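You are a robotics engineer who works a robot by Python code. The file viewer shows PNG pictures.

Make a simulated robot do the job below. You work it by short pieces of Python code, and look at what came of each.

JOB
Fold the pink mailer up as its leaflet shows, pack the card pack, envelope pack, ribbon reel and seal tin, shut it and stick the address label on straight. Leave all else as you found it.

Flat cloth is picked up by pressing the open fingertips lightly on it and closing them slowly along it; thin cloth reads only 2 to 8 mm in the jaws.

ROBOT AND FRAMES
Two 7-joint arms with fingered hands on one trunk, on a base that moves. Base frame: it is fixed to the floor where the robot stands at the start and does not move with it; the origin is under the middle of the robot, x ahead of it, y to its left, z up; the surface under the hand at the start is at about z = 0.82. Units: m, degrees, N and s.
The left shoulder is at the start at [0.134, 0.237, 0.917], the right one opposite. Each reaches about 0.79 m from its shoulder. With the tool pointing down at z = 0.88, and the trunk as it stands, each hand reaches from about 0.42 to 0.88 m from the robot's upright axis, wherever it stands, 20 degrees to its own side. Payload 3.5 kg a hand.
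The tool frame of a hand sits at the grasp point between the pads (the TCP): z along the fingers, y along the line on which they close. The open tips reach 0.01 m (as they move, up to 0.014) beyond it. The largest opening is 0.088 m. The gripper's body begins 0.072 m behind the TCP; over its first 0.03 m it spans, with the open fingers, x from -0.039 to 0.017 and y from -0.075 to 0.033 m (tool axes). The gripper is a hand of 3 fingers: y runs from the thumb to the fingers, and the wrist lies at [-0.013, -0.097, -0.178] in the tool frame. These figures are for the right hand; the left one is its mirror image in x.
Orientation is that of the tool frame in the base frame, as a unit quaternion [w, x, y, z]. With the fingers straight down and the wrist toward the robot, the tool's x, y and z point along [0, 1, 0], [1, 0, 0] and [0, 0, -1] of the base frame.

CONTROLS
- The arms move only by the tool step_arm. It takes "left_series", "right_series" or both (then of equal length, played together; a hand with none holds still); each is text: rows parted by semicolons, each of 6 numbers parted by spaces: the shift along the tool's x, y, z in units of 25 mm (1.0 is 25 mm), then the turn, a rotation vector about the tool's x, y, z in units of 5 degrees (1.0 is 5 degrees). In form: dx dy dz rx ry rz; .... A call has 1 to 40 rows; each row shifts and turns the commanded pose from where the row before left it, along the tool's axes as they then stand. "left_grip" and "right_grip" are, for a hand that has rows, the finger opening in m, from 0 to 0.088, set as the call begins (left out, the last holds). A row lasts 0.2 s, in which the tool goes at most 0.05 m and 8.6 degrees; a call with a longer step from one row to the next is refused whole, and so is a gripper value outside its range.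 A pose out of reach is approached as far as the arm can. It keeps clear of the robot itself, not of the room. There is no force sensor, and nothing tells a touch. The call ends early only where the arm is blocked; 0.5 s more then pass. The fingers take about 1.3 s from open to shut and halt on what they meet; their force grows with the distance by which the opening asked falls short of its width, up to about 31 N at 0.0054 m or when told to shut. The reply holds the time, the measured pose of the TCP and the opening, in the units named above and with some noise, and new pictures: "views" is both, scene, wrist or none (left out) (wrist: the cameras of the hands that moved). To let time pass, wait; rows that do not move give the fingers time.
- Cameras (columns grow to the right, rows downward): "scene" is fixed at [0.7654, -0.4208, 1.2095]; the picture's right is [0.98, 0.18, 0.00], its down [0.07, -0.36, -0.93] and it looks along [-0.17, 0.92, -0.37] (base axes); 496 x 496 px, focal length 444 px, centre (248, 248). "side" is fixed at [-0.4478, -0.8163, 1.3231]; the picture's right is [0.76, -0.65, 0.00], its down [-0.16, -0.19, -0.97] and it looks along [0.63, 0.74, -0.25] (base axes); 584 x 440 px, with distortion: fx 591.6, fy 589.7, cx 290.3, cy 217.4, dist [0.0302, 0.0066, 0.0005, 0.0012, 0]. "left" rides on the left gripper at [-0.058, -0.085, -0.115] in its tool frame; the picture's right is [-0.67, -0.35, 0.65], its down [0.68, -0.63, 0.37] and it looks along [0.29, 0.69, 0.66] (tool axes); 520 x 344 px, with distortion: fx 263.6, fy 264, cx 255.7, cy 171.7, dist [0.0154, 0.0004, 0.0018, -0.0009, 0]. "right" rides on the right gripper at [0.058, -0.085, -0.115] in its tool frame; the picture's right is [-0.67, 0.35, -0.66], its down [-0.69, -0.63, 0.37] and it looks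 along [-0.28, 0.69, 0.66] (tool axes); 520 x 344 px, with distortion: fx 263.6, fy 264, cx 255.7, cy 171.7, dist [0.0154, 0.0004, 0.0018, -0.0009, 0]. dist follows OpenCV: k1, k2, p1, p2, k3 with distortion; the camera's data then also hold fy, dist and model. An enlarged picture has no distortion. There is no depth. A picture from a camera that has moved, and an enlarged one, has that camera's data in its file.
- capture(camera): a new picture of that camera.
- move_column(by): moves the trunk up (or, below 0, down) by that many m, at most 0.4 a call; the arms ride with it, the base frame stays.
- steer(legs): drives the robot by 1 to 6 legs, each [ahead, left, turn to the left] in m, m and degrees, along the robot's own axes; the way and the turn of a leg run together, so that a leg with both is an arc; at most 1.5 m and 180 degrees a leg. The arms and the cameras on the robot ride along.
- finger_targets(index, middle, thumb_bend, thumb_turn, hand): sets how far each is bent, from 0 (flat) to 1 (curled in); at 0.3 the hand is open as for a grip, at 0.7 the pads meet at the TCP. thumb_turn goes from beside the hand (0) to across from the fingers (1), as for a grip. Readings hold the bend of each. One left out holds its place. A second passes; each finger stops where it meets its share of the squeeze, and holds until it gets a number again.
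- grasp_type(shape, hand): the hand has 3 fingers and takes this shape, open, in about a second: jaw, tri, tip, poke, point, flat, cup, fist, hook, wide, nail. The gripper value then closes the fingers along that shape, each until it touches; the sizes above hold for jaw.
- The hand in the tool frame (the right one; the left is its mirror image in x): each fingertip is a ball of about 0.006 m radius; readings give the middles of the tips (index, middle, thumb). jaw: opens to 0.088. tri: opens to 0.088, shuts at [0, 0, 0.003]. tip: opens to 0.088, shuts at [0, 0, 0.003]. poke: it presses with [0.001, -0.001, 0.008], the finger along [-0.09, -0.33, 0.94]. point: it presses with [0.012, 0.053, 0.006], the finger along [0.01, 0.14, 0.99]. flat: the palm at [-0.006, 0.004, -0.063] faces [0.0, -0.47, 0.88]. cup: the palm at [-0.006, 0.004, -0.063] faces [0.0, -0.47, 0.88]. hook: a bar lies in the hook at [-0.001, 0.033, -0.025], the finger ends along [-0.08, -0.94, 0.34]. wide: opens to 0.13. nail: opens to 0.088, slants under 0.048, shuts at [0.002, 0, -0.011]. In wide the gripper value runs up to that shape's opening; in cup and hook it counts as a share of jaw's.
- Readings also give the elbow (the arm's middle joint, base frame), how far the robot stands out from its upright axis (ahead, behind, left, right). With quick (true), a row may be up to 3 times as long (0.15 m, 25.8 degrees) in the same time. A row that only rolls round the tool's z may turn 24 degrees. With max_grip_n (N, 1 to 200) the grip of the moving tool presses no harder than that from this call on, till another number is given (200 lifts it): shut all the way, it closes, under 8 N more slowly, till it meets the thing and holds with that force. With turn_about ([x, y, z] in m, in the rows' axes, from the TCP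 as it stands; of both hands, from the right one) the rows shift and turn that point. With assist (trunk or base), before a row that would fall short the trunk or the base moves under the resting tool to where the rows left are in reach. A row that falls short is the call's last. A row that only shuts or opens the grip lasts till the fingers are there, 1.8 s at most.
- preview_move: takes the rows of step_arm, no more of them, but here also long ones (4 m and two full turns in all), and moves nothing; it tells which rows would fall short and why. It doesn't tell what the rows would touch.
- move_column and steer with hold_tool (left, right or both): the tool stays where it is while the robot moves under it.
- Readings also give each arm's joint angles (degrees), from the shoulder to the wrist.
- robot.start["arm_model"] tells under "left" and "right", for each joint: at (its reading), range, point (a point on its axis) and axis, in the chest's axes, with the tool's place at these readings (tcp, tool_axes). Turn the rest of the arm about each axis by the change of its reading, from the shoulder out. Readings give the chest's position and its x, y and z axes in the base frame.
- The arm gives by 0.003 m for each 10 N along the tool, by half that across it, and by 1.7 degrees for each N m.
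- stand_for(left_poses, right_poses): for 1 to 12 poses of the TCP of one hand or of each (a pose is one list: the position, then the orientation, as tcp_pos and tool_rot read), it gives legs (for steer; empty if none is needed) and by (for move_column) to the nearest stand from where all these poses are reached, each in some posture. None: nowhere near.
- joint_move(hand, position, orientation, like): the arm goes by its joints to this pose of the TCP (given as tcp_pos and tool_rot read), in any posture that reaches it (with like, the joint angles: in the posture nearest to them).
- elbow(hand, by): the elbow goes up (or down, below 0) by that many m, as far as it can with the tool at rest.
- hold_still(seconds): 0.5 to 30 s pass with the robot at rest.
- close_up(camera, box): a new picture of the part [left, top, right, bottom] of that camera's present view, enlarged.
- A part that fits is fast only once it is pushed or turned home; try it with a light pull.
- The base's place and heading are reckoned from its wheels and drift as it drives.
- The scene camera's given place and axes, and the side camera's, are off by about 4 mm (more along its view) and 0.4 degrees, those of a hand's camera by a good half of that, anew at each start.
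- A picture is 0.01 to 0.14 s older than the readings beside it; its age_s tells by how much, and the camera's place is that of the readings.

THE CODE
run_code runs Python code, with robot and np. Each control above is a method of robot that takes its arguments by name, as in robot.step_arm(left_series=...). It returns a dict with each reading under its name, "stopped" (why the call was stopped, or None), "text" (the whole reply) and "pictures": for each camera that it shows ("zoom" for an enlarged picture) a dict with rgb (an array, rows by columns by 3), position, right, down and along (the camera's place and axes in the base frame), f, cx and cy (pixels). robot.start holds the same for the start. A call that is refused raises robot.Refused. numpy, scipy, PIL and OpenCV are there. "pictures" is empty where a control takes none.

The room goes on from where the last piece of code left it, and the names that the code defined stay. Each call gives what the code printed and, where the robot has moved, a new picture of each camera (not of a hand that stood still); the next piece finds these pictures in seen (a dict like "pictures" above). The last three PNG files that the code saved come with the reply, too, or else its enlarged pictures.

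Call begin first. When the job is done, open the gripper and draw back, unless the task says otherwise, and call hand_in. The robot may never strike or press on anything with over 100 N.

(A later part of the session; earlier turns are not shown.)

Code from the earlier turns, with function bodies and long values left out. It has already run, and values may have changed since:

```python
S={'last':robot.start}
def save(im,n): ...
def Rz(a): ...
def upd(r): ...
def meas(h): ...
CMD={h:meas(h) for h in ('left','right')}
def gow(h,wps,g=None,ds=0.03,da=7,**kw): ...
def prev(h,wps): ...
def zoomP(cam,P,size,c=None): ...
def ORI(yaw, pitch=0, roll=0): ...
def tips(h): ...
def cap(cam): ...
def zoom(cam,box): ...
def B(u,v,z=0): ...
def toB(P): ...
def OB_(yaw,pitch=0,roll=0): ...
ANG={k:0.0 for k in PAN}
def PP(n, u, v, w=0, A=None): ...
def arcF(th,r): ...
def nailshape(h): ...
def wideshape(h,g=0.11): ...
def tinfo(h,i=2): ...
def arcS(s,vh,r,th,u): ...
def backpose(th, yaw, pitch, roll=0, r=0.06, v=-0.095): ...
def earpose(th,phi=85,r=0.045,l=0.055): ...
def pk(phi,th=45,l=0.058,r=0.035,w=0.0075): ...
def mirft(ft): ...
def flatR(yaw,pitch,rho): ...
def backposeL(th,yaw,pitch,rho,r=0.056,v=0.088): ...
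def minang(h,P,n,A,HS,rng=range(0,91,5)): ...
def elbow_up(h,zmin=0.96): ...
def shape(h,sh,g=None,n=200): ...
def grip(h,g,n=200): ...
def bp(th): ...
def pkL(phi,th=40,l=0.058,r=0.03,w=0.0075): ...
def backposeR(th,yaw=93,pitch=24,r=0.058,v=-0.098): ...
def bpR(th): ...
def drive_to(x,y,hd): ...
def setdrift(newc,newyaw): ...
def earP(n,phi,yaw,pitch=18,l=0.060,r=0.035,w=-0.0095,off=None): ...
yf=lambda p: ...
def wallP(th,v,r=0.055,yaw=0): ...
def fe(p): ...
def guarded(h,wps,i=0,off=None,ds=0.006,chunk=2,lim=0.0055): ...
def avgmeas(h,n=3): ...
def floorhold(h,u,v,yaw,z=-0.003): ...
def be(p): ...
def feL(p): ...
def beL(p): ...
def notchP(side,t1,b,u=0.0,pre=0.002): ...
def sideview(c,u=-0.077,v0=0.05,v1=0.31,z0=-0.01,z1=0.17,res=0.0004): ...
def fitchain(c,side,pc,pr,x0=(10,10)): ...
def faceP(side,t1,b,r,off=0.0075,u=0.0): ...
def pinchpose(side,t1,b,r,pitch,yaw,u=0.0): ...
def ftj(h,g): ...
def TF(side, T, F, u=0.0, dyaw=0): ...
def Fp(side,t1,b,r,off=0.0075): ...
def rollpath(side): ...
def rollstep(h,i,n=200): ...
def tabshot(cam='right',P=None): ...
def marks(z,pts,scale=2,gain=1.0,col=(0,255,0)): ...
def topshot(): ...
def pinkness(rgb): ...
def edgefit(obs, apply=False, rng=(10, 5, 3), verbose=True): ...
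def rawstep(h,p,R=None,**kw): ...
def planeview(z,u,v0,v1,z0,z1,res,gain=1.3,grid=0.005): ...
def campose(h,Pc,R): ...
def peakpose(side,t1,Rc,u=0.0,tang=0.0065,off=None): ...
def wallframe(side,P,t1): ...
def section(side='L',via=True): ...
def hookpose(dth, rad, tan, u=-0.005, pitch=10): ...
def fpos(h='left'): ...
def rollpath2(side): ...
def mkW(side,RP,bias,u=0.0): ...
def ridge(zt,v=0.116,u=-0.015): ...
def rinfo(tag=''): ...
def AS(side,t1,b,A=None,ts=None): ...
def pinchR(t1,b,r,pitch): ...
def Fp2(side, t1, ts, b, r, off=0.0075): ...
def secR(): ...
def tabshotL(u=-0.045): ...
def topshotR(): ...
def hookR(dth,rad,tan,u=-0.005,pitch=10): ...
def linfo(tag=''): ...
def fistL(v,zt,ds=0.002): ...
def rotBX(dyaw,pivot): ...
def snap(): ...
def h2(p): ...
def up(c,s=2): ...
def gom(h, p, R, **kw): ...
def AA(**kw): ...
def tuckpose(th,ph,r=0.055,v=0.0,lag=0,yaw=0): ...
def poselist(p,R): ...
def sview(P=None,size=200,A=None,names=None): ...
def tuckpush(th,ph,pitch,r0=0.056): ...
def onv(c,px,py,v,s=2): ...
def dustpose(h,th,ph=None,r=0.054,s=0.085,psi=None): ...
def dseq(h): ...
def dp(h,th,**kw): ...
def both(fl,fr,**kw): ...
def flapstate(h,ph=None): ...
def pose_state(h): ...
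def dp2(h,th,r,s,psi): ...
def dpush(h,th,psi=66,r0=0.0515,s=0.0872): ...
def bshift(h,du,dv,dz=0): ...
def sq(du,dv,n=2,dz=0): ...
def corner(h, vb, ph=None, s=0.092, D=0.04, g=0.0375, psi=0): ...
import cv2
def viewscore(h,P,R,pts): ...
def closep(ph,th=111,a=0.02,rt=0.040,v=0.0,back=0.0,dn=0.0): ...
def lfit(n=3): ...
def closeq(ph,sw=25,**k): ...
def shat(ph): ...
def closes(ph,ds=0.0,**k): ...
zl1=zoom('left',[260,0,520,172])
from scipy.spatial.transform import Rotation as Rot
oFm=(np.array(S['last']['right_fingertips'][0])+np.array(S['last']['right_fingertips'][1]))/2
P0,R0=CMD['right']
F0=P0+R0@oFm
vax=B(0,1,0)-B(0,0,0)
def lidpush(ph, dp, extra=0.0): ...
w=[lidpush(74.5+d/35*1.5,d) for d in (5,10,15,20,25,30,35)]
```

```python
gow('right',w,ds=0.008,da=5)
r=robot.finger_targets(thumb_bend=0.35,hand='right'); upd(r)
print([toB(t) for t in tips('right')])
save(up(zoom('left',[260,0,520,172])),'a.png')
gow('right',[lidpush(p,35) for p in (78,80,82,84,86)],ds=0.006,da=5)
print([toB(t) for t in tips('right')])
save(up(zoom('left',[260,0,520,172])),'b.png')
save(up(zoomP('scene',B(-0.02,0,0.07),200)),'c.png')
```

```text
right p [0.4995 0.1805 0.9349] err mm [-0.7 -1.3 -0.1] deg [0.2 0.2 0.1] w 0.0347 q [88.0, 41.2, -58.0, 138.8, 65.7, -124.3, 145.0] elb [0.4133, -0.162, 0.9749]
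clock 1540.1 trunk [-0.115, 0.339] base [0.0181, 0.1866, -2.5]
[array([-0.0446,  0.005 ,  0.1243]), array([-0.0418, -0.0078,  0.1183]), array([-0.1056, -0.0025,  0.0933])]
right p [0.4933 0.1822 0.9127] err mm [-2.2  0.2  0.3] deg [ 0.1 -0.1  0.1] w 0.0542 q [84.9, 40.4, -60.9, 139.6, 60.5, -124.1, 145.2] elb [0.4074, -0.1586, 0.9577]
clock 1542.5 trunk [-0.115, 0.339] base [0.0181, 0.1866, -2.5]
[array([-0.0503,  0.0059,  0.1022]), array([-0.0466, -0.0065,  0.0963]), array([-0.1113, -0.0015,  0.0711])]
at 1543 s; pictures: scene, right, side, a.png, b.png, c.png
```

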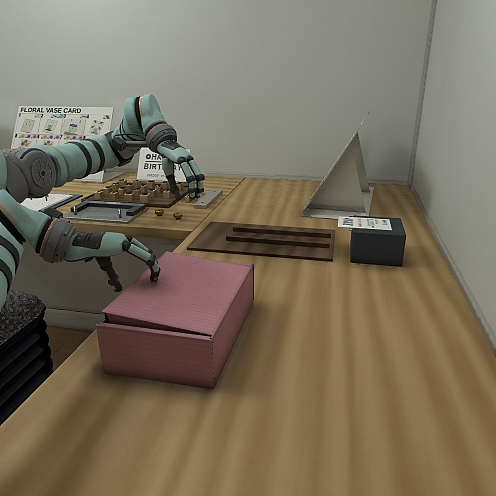

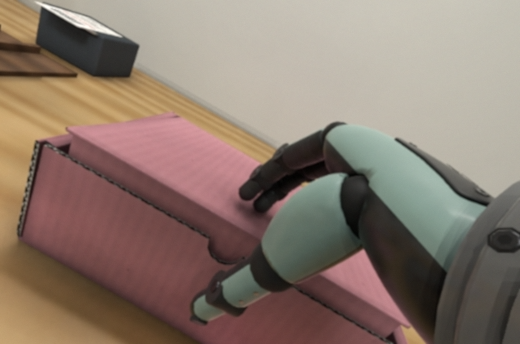

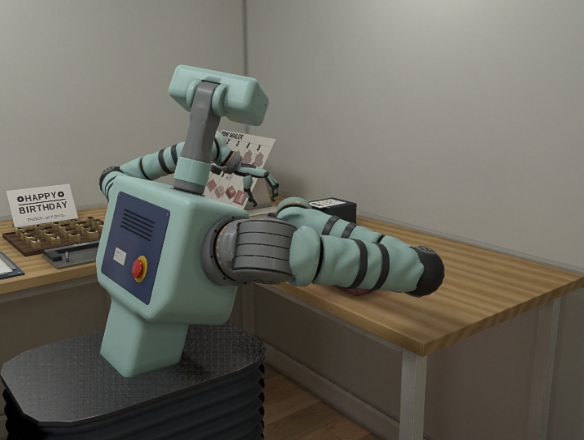

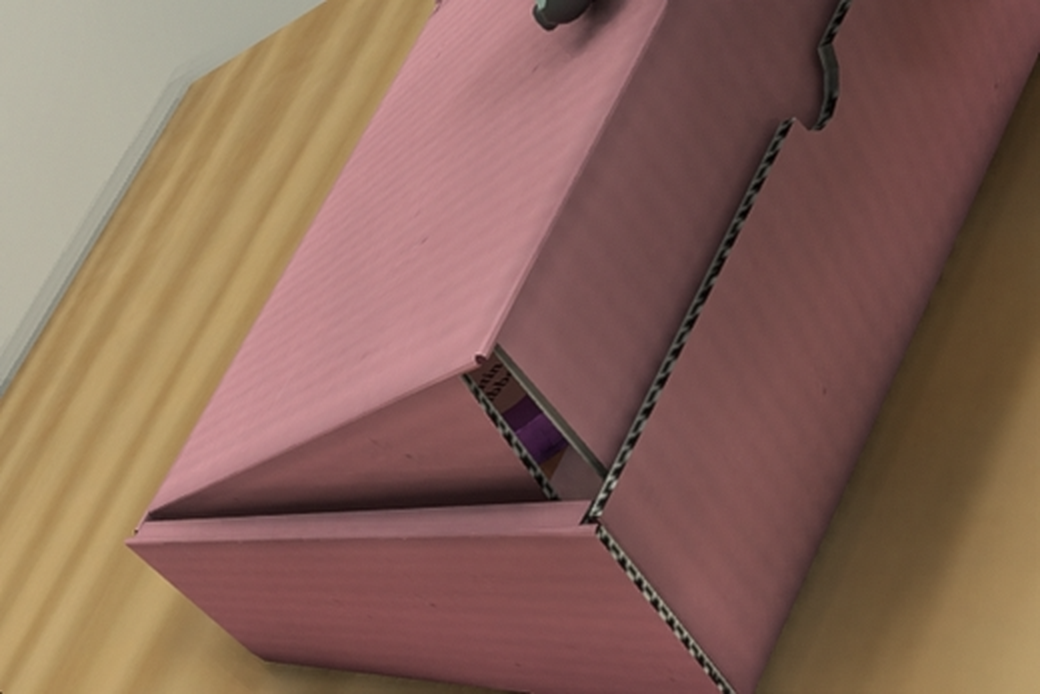

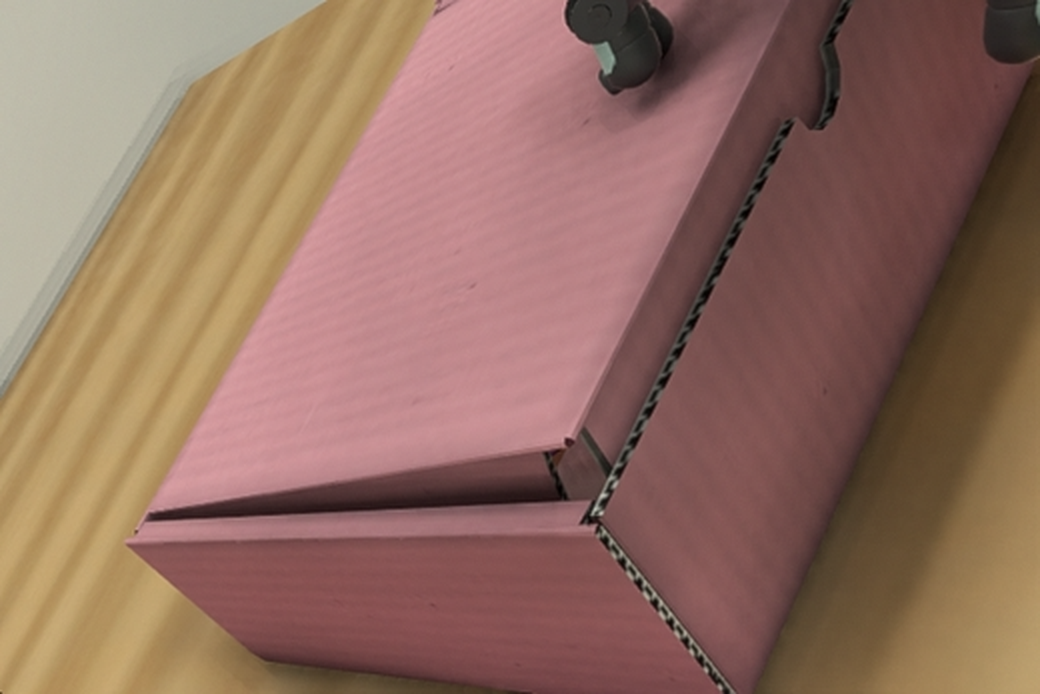

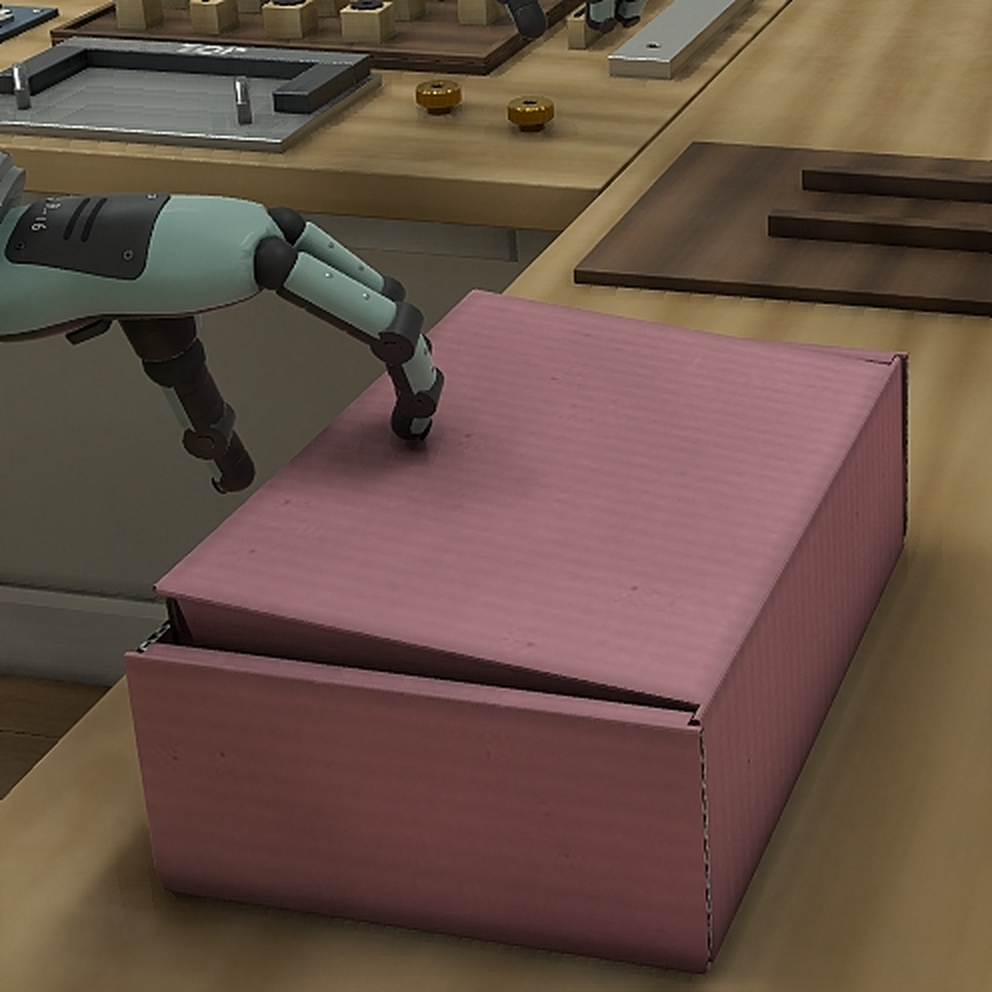

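```python
ims=[]
for p in (88,89.5,90.5,91.5):
    gow('right',[lidpush(p,35)],ds=0.003,da=5)
    print(p,np.round(toB(tips('right')[1]),4),S['last']['right_fingertips'][1])
    ims.append(zoom('left',[330,70,450,150])['rgb'])
save(np.vstack([np.hstack(ims[:2]),np.hstack(ims[2:])]),'a.png')
save(up(zoomP('scene',B(-0.02,0,0.07),200)),'c.png')
save(up(cap('right')),'b.png')
```

```text
right p [0.4942 0.1821 0.9085] err mm [-0.9  0.1  0.7] deg [-0.1  0.   0.2] w 0.0542 q [84.3, 40.3, -61.4, 139.5, 59.3, -123.6, 145.0] elb [0.4087, -0.1604, 0.9536]
clock 1543.2 trunk [-0.115, 0.339] base [0.0181, 0.1866, -2.5]
88 [-0.0456 -0.0065  0.092 ] [-0.009, 0.0247, 0.0045]
right p [0.4929 0.1819 0.904 ] err mm [-1.9 -0.1 -0.4] deg [-0.1  0.   0.2] w 0.0542 q [83.8, 40.3, -61.9, 139.6, 58.4, -123.3, 144.8] elb [0.4047, -0.1629, 0.9523]
clock 1544.1 trunk [-0.115, 0.339] base [0.0181, 0.1866, -2.5]
89.5 [-0.0469 -0.0068  0.0875] [-0.009, 0.0247, 0.0045]
right p [0.4931 0.1824 0.9011] err mm [-1.6  0.4 -1. ] deg [-0.1  0.   0.2] w 0.0542 q [83.9, 40.6, -62.9, 139.4, 57.5, -122.5, 145.0] elb [0.4049, -0.1613, 0.9532]
clock 1544.7 trunk [-0.115, 0.339] base [0.0181, 0.1866, -2.5]
90.5 [-0.0467 -0.0063  0.0846] [-0.009, 0.0247, 0.0045]
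right p [0.4926 0.1809 0.8991] err mm [-2.  -1.1 -0.7] deg [-0.   0.1  0.2] w 0.0542 q [83.6, 40.5, -63.2, 139.5, 57.1, -122.5, 145.1] elb [0.4051, -0.1625, 0.95]
clock 1545.3 trunk [-0.115, 0.339] base [0.0181, 0.1866, -2.5]
91.5 [-0.0472 -0.0078  0.0826] [-0.009, 0.0247, 0.0045]
at 1545 s; pictures: scene, right, side, a.png, c.png, b.png
```

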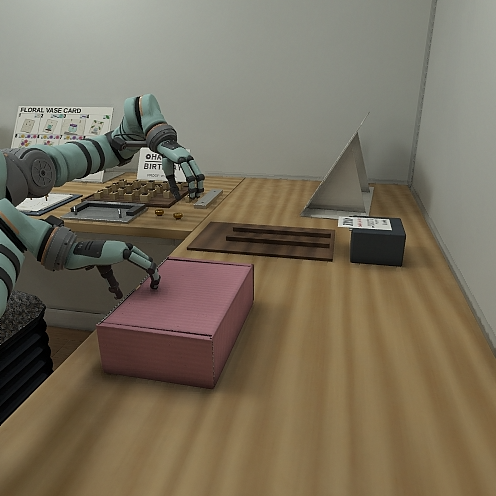

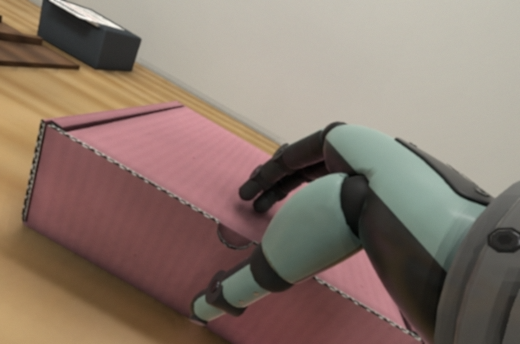

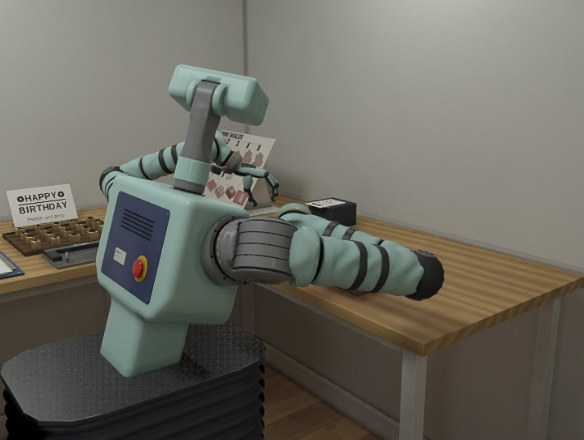

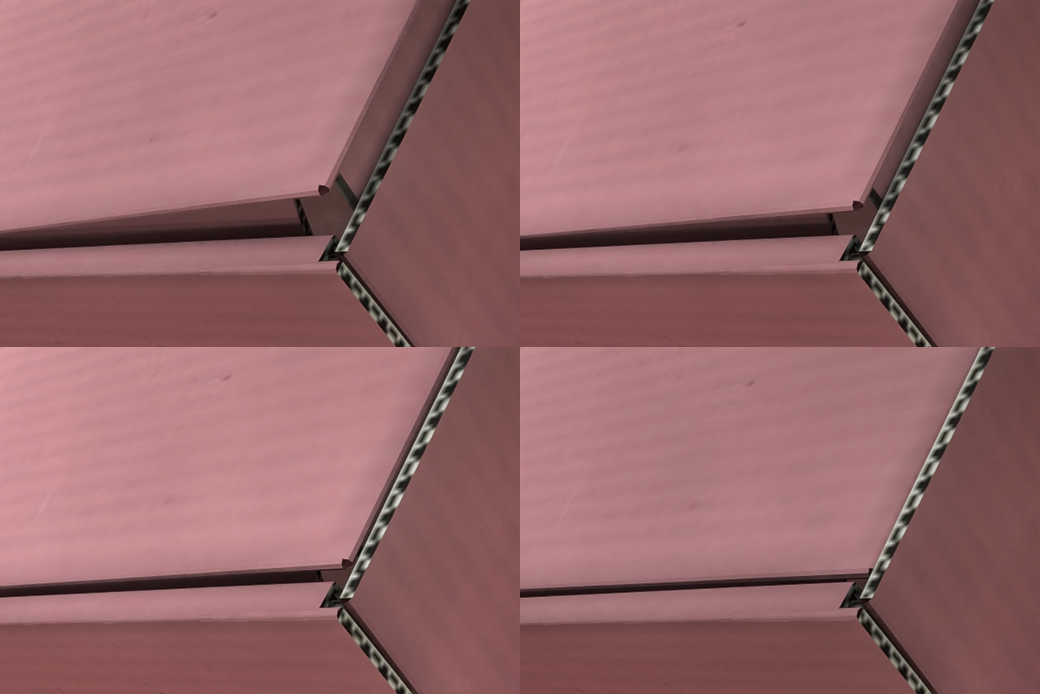

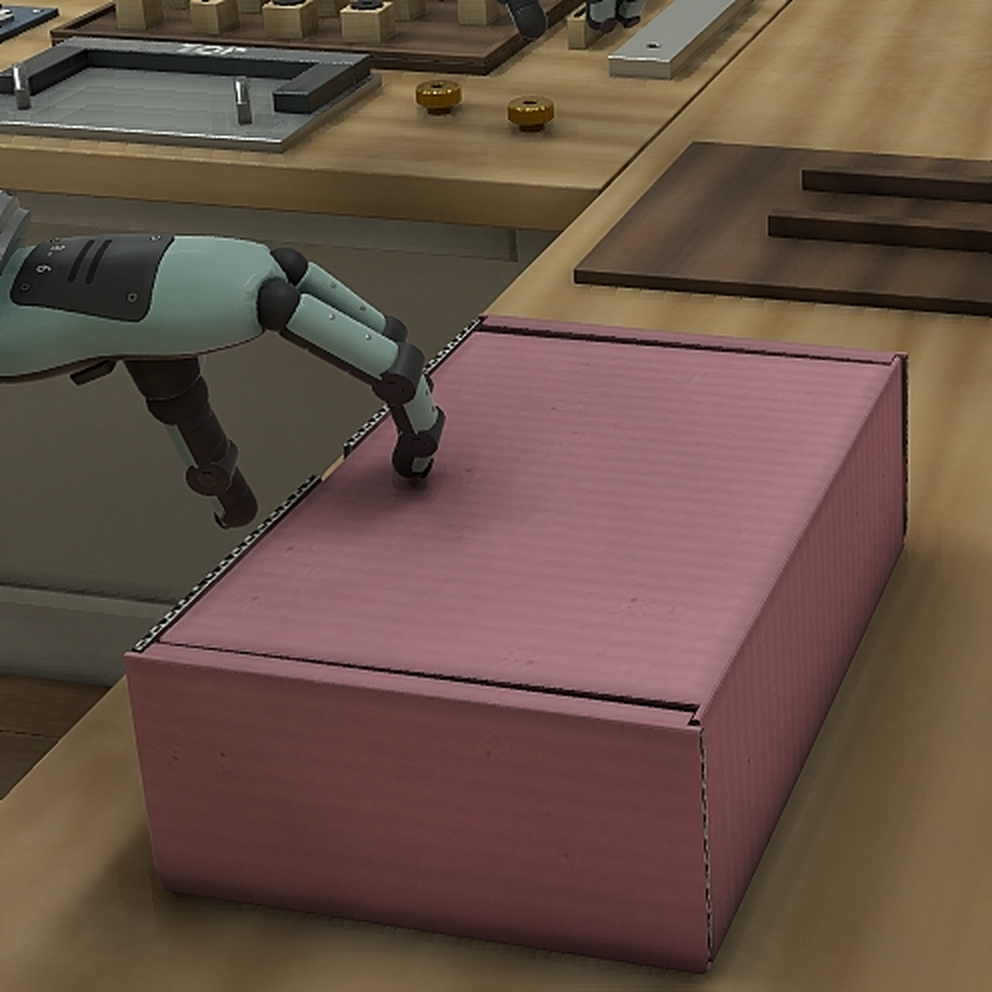

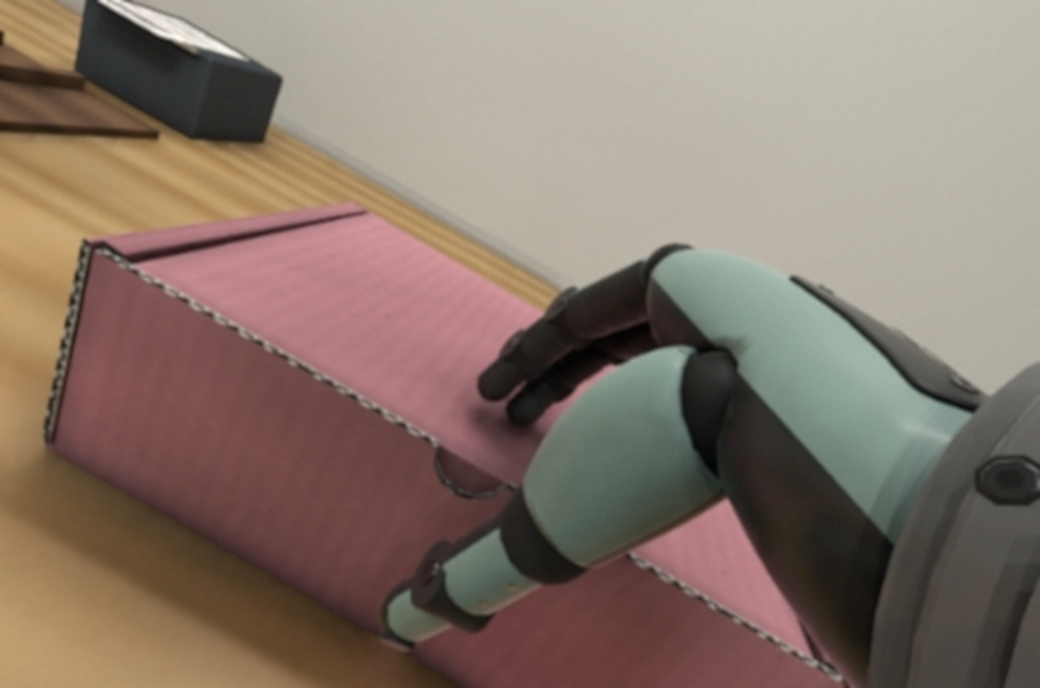

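```python
ims=[]
gow('right',[lidpush(92.5,35)],ds=0.003,da=5)
print(np.round(toB(tips('right')[1]),4),S['last']['right_fingertips'][1])
ims.append(zoom('left',[330,70,450,150])['rgb'])
for p in (91,89.5,87.5):
    gow('right',[lidpush(p,35)],ds=0.003,da=5)
    print(p,np.round(toB(tips('right')[1]),4),S['last']['right_fingertips'][1])
    ims.append(zoom('left',[330,70,450,150])['rgb'])
save(np.vstack([np.hstack(ims[:2]),np.hstack(ims[2:])]),'a.png')
save(up(zoomP('scene',B(-0.02,0,0.07),200)),'c.png')
```

```text
right p [0.4938 0.1815 0.8981] err mm [-0.8 -0.5  0.6] deg [-0.1  0.   0.2] w 0.0542 q [83.4, 40.4, -63.4, 139.3, 56.5, -122.1, 144.9] elb [0.4048, -0.1619, 0.9455]
clock 1545.7 trunk [-0.115, 0.339] base [0.0181, 0.1866, -2.5]
[-0.0469 -0.0068  0.0816] [-0.0086, 0.0239, 0.0043]
right p [0.4929 0.1816 0.9002] err mm [-1.8 -0.4 -0.7] deg [-0.   0.1  0.2] w 0.054 q [83.6, 40.4, -62.9, 139.4, 57.3, -122.5, 145.0] elb [0.4052, -0.164, 0.9514]
clock 1546.5 trunk [-0.115, 0.339] base [0.0181, 0.1866, -2.5]
91 [-0.0478 -0.0068  0.0837] [-0.0086, 0.0239, 0.0043]
right p [0.495  0.1819 0.9032] err mm [ 0.2 -0.1 -1.2] deg [0.1 0.2 0.2] w 0.054 q [84.0, 40.5, -62.4, 139.3, 58.2, -122.7, 144.9] elb [0.4027, -0.1628, 0.9526]
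clock 1547.2 trunk [-0.115, 0.339] base [0.0181, 0.1866, -2.5]
89.5 [-0.0457 -0.0064  0.0866] [-0.0086, 0.0239, 0.0043]
right p [0.494  0.1815 0.9085] err mm [-1.2 -0.5 -0.4] deg [0.1 0.  0.1] w 0.054 q [84.5, 40.4, -61.6, 139.4, 59.4, -123.2, 145.0] elb [0.4042, -0.1612, 0.9544]
clock 1547.9 trunk [-0.115, 0.339] base [0.0181, 0.1866, -2.5]
87.5 [-0.0467 -0.0069  0.092 ] [-0.0086, 0.0239, 0.0043]
at 1548 s; pictures: scene, right, side, a.png, c.png
```

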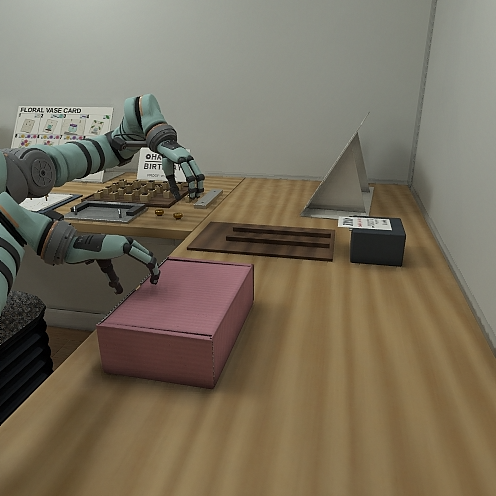

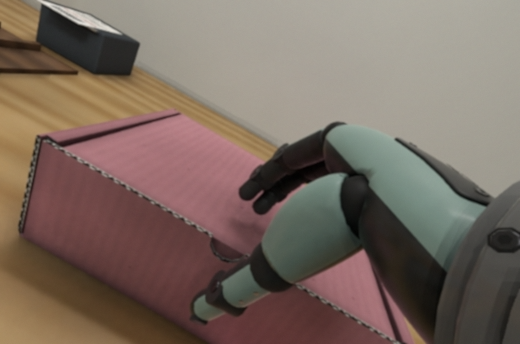

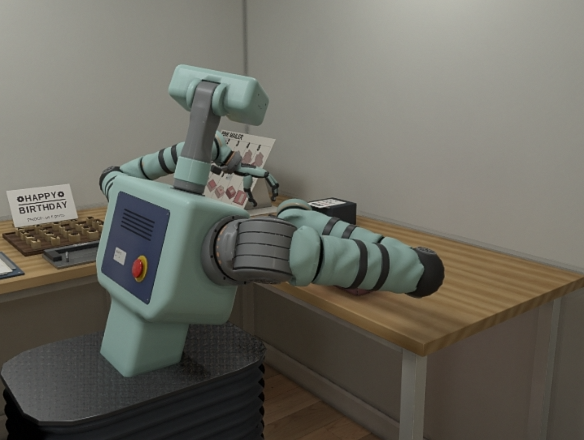

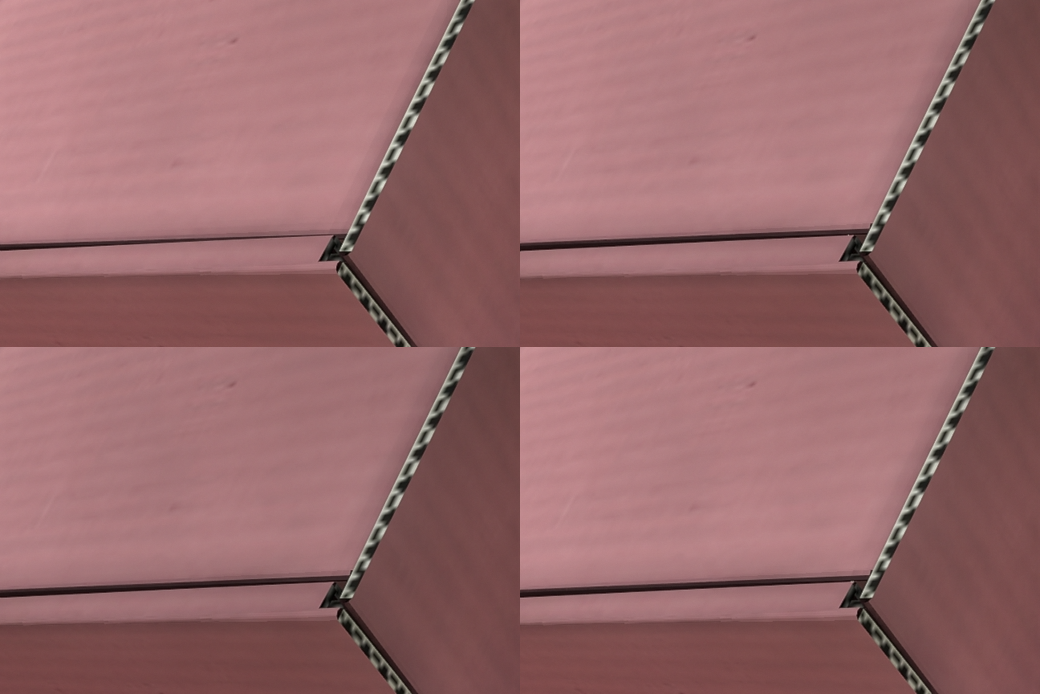

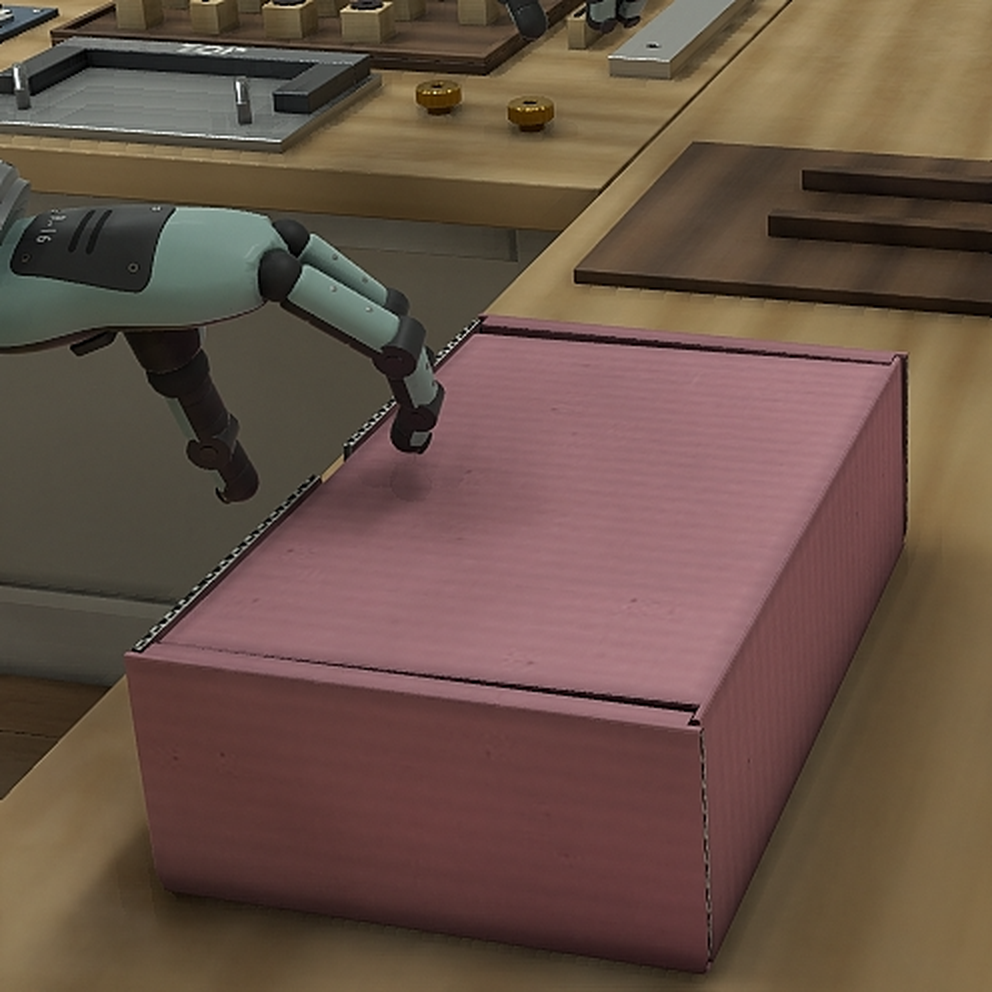

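```python
ANG.update(lid=92.5,back=88,tuck=90,dustL=90,dustR=90)
P,R=CMD['right']
gow('right',[(P+[0,0,0.05],R),(B(-0.03,-0.19,0.17),OB_(50,10))],ds=0.025)
shape('right','jaw',0.04)
am=robot.start['arm_model']
print({k:(v if k not in ('left','right') else '...') for k,v in am.items()})
print(am['left'])
gow('left',[(np.array([0.56,0.56,0.99]),ORI(30,20)),(np.array([0.60,0.66,0.99]),ORI(75,30))],ds=0.03)
c=cap('left'); save(up(c),'a.png')
save(up(zoomP('scene',np.array([0.86,0.57,0.885]),84)),'b.png')
```

```text
right p [ 0.5245 -0.0099  0.9904] err mm [-2.1 -0.2  0.4] deg [ 0.2 -0.1  0. ] w 0.054 q [72.9, 79.8, -25.7, 120.1, 117.1, -77.6, 32.3] elb [0.282, -0.319, 1.0371]
clock 1550.5 trunk [-0.115, 0.339] base [0.0181, 0.1866, -2.5]
{'left': '...', 'right': '...'}
{'at': [-66.32, 59.96, 130.61, 119.55, 158.57, -101.34, 37.46], 'range': [[-66.0, 170.0], [-23.0, 147.0], [-147.0, 147.0], [2.0, 144.0], [-164.0, 164.0], [-164.0, 164.0], [-172.0, 172.0]], 'point': [[0.0362, 0.1717, 0.0002], [0.0179, 0.2355, 0.0116], [-0.0429, 0.302, 0.0042], [-0.1786, 0.4655, 0.0138], [-0.1458, 0.4784, 0.103], [-0.0463, 0.4576, 0.2687], [0.0036, 0.4576, 0.2454]], 'axis': [[0.0017, -0.955, -0.2968], [0.4046, 0.2721, -0.8731], [0.6725, -0.7355, 0.0824], [0.7105, 0.6104, -0.35], [-0.5118, 0.107, -0.8524], [-0.676, -0.6868, -0.2671], [-0.906, -0.0012, 0.4234]], 'slides': [False, False, False, False, False, False, False], 'tcp': [0.1227, 0.4452, 0.157], 'tool_axes': [[-0.0002, 1.0, 0.0024], [0.8833, -0.001, 0.4688], [0.4688, 0.0022, -0.8833]]}
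left p [0.5985 0.6606 0.9894] err mm [-1.5  0.6 -0.6] deg [-0.2  0.2 -0.2] w 0.038 q [-22.4, 143.2, 28.1, 97.8, 101.4, -107.2, 152.0] elb [0.29, 0.5917, 1.2094]
clock 1556.9 trunk [-0.115, 0.339] base [0.0181, 0.1866, -2.5]
at 1557 s; pictures: scene, right, left, side, a.png, b.png
```

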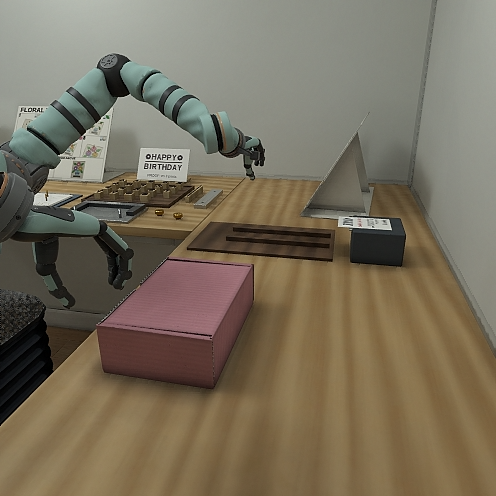

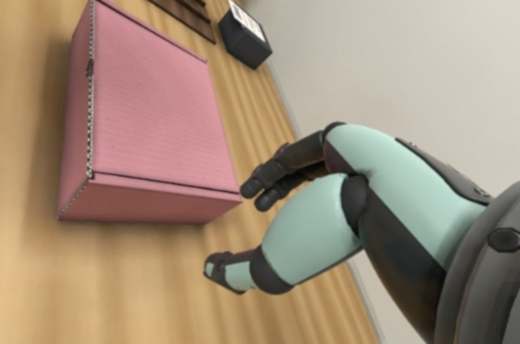

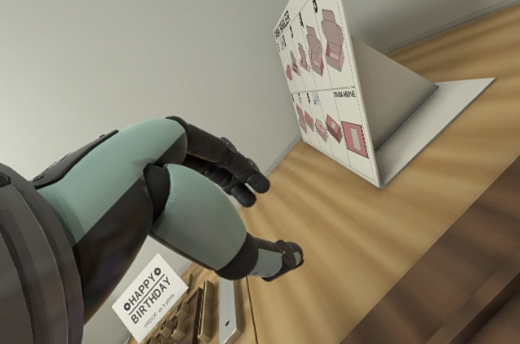

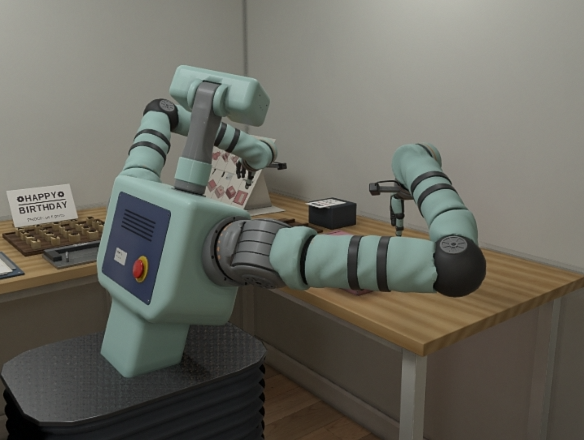

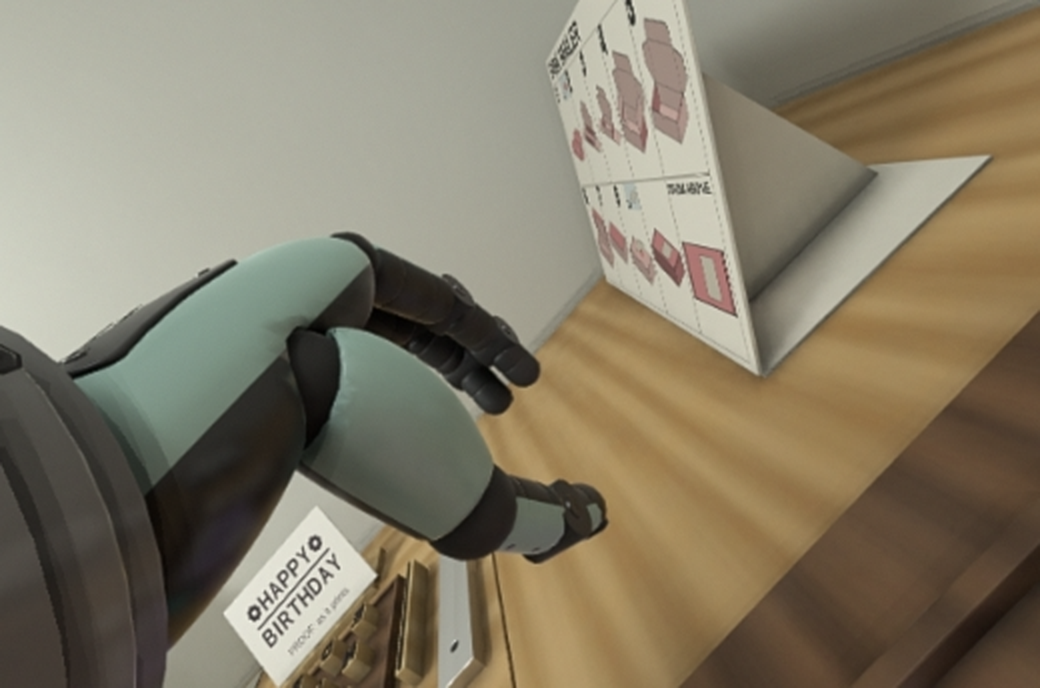

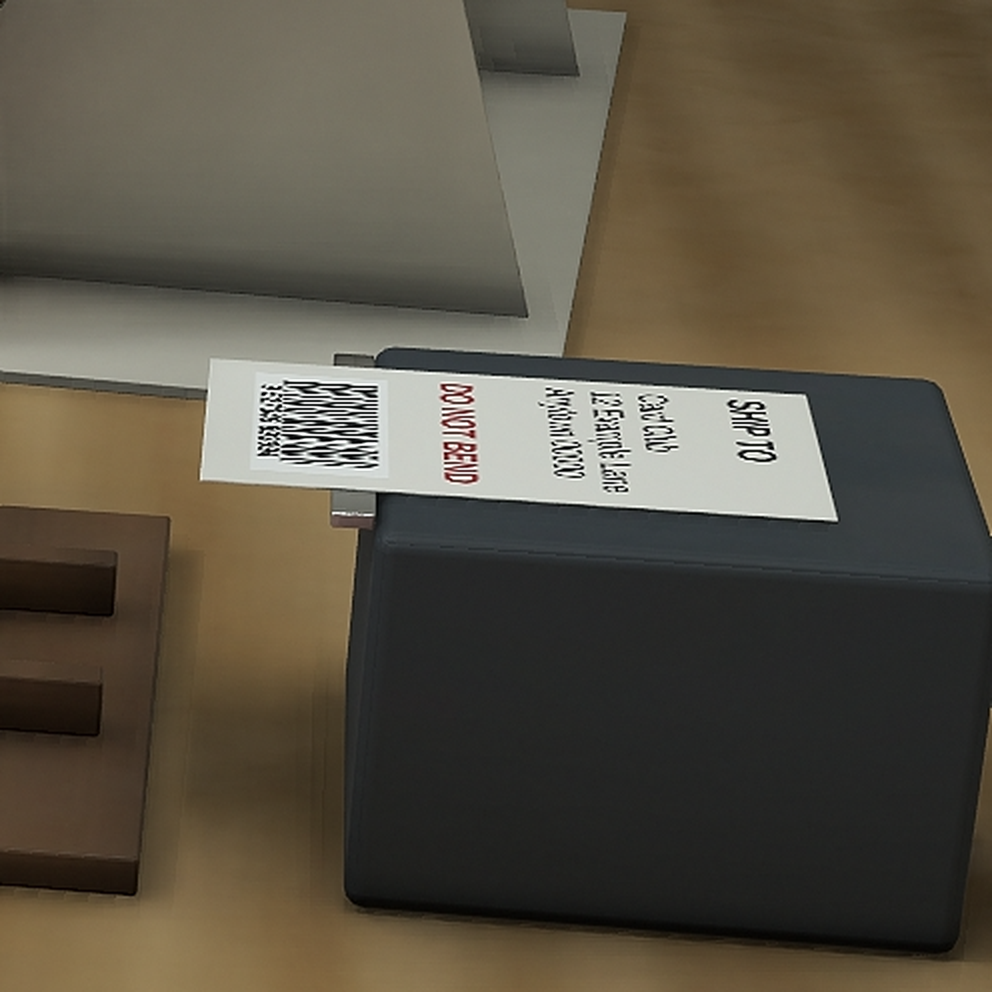

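```python
z=zoom('left',[280,75,410,195]); save(up(z),'a.png'); zLf=z
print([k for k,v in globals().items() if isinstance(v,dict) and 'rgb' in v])
import glob,os
print(sorted(glob.glob('*.png'),key=os.path.getmtime)[:40])
```

```text
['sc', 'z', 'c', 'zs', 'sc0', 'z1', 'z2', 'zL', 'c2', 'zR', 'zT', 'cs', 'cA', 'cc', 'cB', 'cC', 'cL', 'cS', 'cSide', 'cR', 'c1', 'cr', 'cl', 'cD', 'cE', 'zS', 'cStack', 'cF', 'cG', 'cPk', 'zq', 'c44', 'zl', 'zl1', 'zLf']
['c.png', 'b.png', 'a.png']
at 1557 s; pictures: a.png
```

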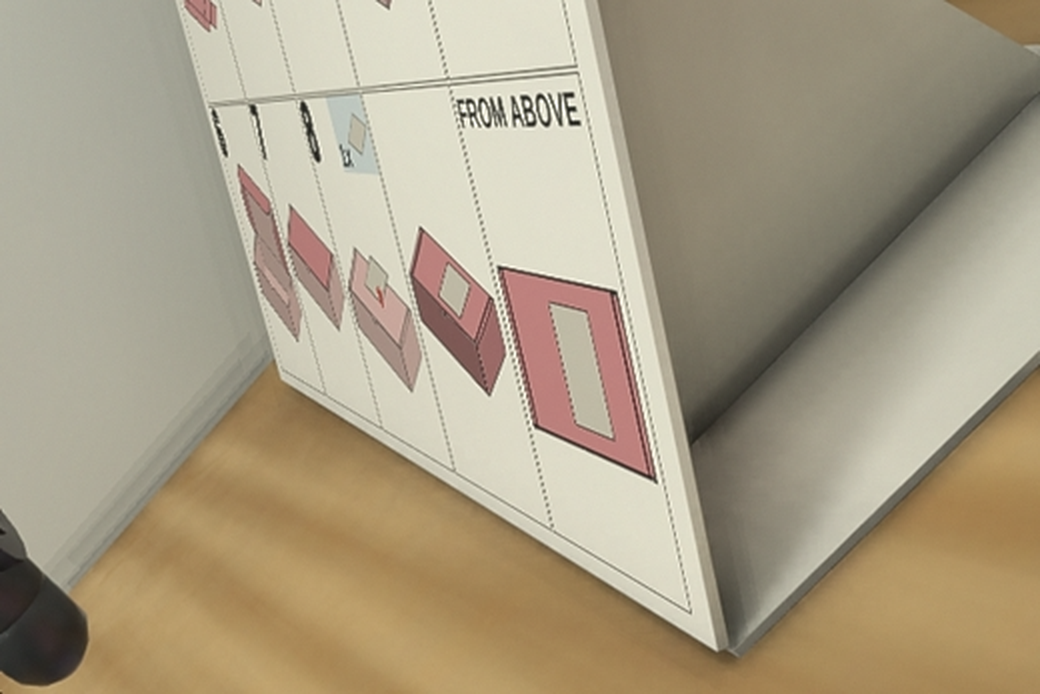

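```python
src=np.float32([(499,267),(617,290),(657,481),(535,427)]); dst=np.float32([(-122.5,81.5),(122.5,81.5),(122.5,-81.5),(-122.5,-81.5)])
H=cv2.getPerspectiveTransform(src,dst)
L=cv2.perspectiveTransform(np.float32([[(549,303),(586,310),(615,441),(576,424)]]),H)[0]; print(L,L.mean(0))
H2=cv2.getPerspectiveTransform(src,np.float32([(560,150),(927,150),(927,394),(560,394)]))
save(cv2.warpPerspective(up(zLf),H2,(1000,560),flags=cv2.INTER_CUBIC),'a.png')
def UPS(yaw,down=0):
    # thumb on top, fingers below; tool z along yaw, tilted down by 'down'
    z=np.array([np.cos(np.radians(down)),0,-np.sin(np.radians(down))]); y=np.array([-np.sin(np.radians(down)),0,-np.cos(np.radians(down))])
    return Rz(yaw)@np.column_stack([np.cross(y,z),y,z])
Pl=np.array([0.818,0.574,0.895])
for h in ('left','right'):
    print(h,'ups pick',robot.stand_for(**{h+'_poses':[poselist(Pl,UPS(-2)),poselist(Pl+[-0.08,0,0.04],UPS(-2))]})['text'])
    print(h,'ups place',robot.stand_for(**{h+'_poses':[poselist(B(-0.04,-0.02,0.11),UPS(-2.6,15)),poselist(B(-0.08,-0.02,0.10),UPS(-2.6,10))]})['text'])
    print(h,'nat pick',robot.stand_for(**{h+'_poses':[poselist(Pl,ORI(-2,57))]})['text'])
```

```text
[[-20.3636  55.9698]
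 [ 55.4077  57.5975]
 [ 57.3075 -59.8021]
 [-19.2683 -58.8098]] [18.2708 -1.2612]
left ups pick legs: [[0.075, 0.0, 0.0]]
by: 0.0
left ups place legs: []
by: 0.0
left nat pick legs: [[0.075, 0.0, 0.0]]
by: 0.0
right ups pick legs: [[0.225, 0.3, 0.0]]
by: 0.0
right ups place legs: []
by: 0.0
right nat pick legs: [[0.15, 0.3, 0.0]]
by: 0.0
at 1557 s; pictures: scene, side, a.png
```

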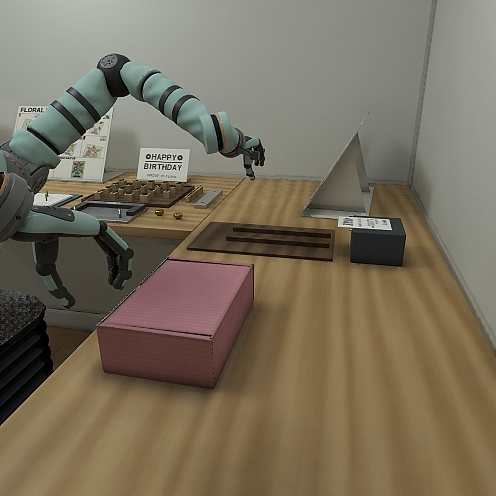

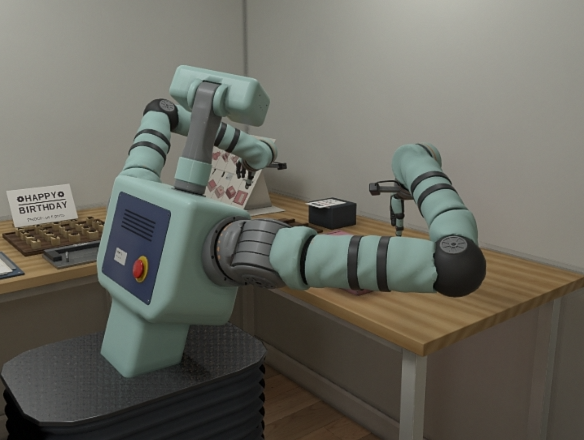

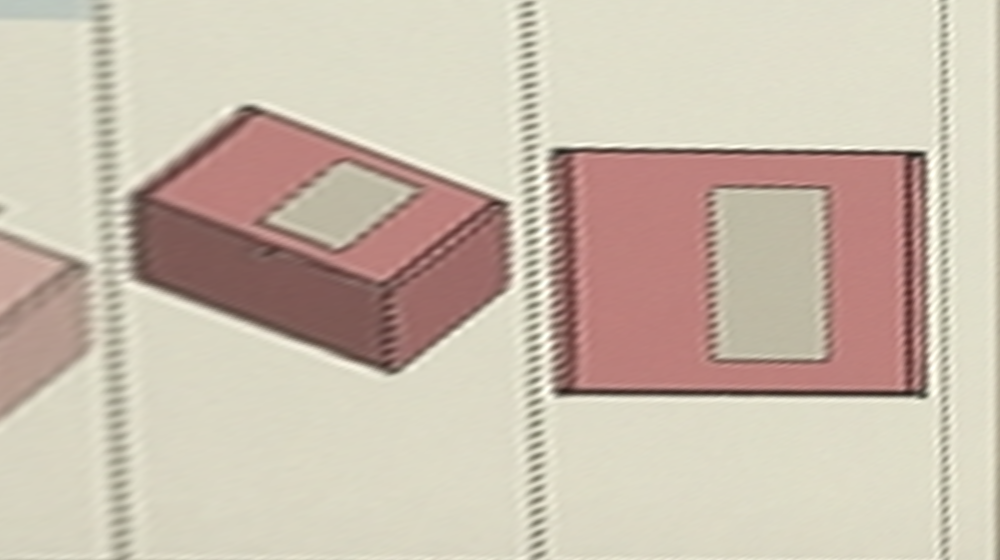

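```python
from scipy.optimize import least_squares
def fk(h,q):
    m=am[h]; Rr=np.eye(3); t=np.zeros(3); pts=[]
    for i in range(7):
        ax=np.array(m['axis'][i]); pt=np.array(m['point'][i])
        pts.append(Rr@pt+t)
        Ri=Rot.from_rotvec(ax/np.linalg.norm(ax)*np.radians(q[i]-m['at'][i])).as_matrix()
        t=t+Rr@(pt-Ri@pt); Rr=Rr@Ri
    return Rr@np.array(m['tcp'])+t, Rr@np.array(m['tool_axes']).T, np.array(pts)
def chest(dx=0,dy=0,dz=0):
    L=S['last']; return np.array(L['chest position'])+[dx,dy,dz], np.array(L['chest axes']).T
cp,cR_=chest(); p,R,pts_=fk('left',S['last']['left_joint angles']); print(cp+cR_@p,meas('left')[0],(cp+pts_@cR_.T)[3],S['last']['left_elbow'], np.degrees(Rot.from_matrix((cR_@R).T@meas('left')[1]).magnitude()))
def iks(h,P,R,ch,n=60,seed=0,q0s=None):
    cp,cR=ch; rg=np.array(am[h]['range']); rng=np.random.default_rng(seed); out=[]
    Pc=cR.T@(P-cp); Rc=cR.T@R
    def f(q):
        p,Rq,_=fk(h,q); return np.r_[(p-Pc)*10,Rot.from_matrix(Rc.T@Rq).as_rotvec()]
    for q0 in (q0s if q0s is not None else [rng.uniform(rg[:,0],rg[:,1]) for k in range(n)]):
        s=least_squares(f,np.clip(q0,rg[:,0]+1,rg[:,1]-1),bounds=(rg[:,0],rg[:,1]),max_nfev=40,x_scale=30)
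        if s.cost<1e-5:
            e=(cp+fk(h,s.x)[2]@cR.T); out.append((round(float(np.min(np.r_[s.x-rg[:,0],rg[:,1]-s.x]))),np.round(s.x).astype(int).tolist(),np.round(e[3],2).tolist()))
    return sorted(out,reverse=True)
ch=chest(0.07,0.03)
for nm,P,R in (('pick',Pl,UPS(-2)),('place',B(-0.04,-0.02,0.11),UPS(-2.6,15))):
    print(nm)
    for o in iks('left',P,R,ch,n=50)[:18]: print(o)
```

```text
[0.5951 0.6587 0.9922] [0.5985 0.6606 0.9894] [0.2882 0.5896 1.2059] [0.29, 0.5917, 1.2094] 0.30751394777954444
pick
(25, [103, 85, -99, 96, -139, 35, 58], [0.4, 0.68, 1.09])
(25, [97, 86, -91, 96, -139, 37, 54], [0.39, 0.69, 1.08])
(25, [94, 85, -88, 96, -139, 38, 52], [0.39, 0.69, 1.07])
(25, [81, 84, -69, 96, -139, 44, 44], [0.39, 0.7, 1.05])
(22, [121, 82, -125, 96, 51, -27, -92], [0.41, 0.66, 1.13])
(22, [119, -1, 122, 96, 120, 76, -110], [0.5, 0.32, 1.06])
(21, [65, 79, -47, 95, -143, 53, 32], [0.38, 0.7, 1.0])
(20, [115, -3, 116, 96, -14, -80, 119], [0.5, 0.32, 1.03])
(17, [109, -6, 107, 96, -8, -86, 127], [0.5, 0.32, 1.0])
(16, [86, -7, 77, 96, 11, -99, 154], [0.48, 0.35, 0.9])
(14, [53, 69, -24, 95, -150, 65, 17], [0.38, 0.69, 0.94])
(11, [61, 10, 39, 95, 153, 104, -56], [0.44, 0.46, 0.81])
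(7, [57, 16, 33, 95, 43, -103, -165], [0.43, 0.49, 0.81])
(6, [131, 77, -141, 95, 39, -21, -76], [0.42, 0.64, 1.15])
(4, [133, 12, 143, 95, 118, 60, -121], [0.5, 0.36, 1.14])
(4, [49, 57, -9, 94, -160, 76, 3], [0.39, 0.66, 0.89])
(3, [56, 18, 30, 95, 161, 102, -46], [0.43, 0.5, 0.81])
(1, [55, 19, 29, 95, 163, 101, -44], [0.43, 0.51, 0.81])
place
(20, [149, 27, -101, 124, -122, 84, 105], [0.44, 0.38, 1.24])
(20, [133, 29, -87, 124, -139, 108, 91], [0.49, 0.4, 1.17])
(20, [129, 29, -85, 124, -143, 112, 88], [0.5, 0.4, 1.15])
(20, [125, 28, -81, 124, 112, -119, -16], [0.51, 0.4, 1.13])
(19, [151, 27, -102, 124, -121, 82, 106], [0.44, 0.38, 1.24])
(18, [127, 28, -83, 124, -146, 115, 86], [0.5, 0.4, 1.15])
(11, [159, 25, -109, 124, -113, 70, 111], [0.41, 0.36, 1.27])
(10, [122, 27, -78, 124, -154, 124, 79], [0.51, 0.4, 1.12])
(6, [119, 27, -76, 124, -158, 128, 75], [0.52, 0.4, 1.1])
(6, [119, 27, -76, 124, -158, 128, 75], [0.52, 0.4, 1.1])
(2, [168, 21, -116, 124, -105, 58, 116], [0.37, 0.34, 1.29])
(2, [105, 21, -64, 124, 130, -162, 5], [0.52, 0.4, 1.02])
(0, [116, 26, -73, 124, -164, 135, 69], [0.52, 0.4, 1.09])
(0, [104, 21, -64, 124, 164, 164, 39], [0.52, 0.4, 1.02])
(0, [104, 21, -64, 124, 164, 164, 38], [0.52, 0.4, 1.02])
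(0, [104, 21, -64, 124, 163, 164, 38], [0.52, 0.4, 1.02])
at 1557 s; pictures: none, as the robot has not moved
```

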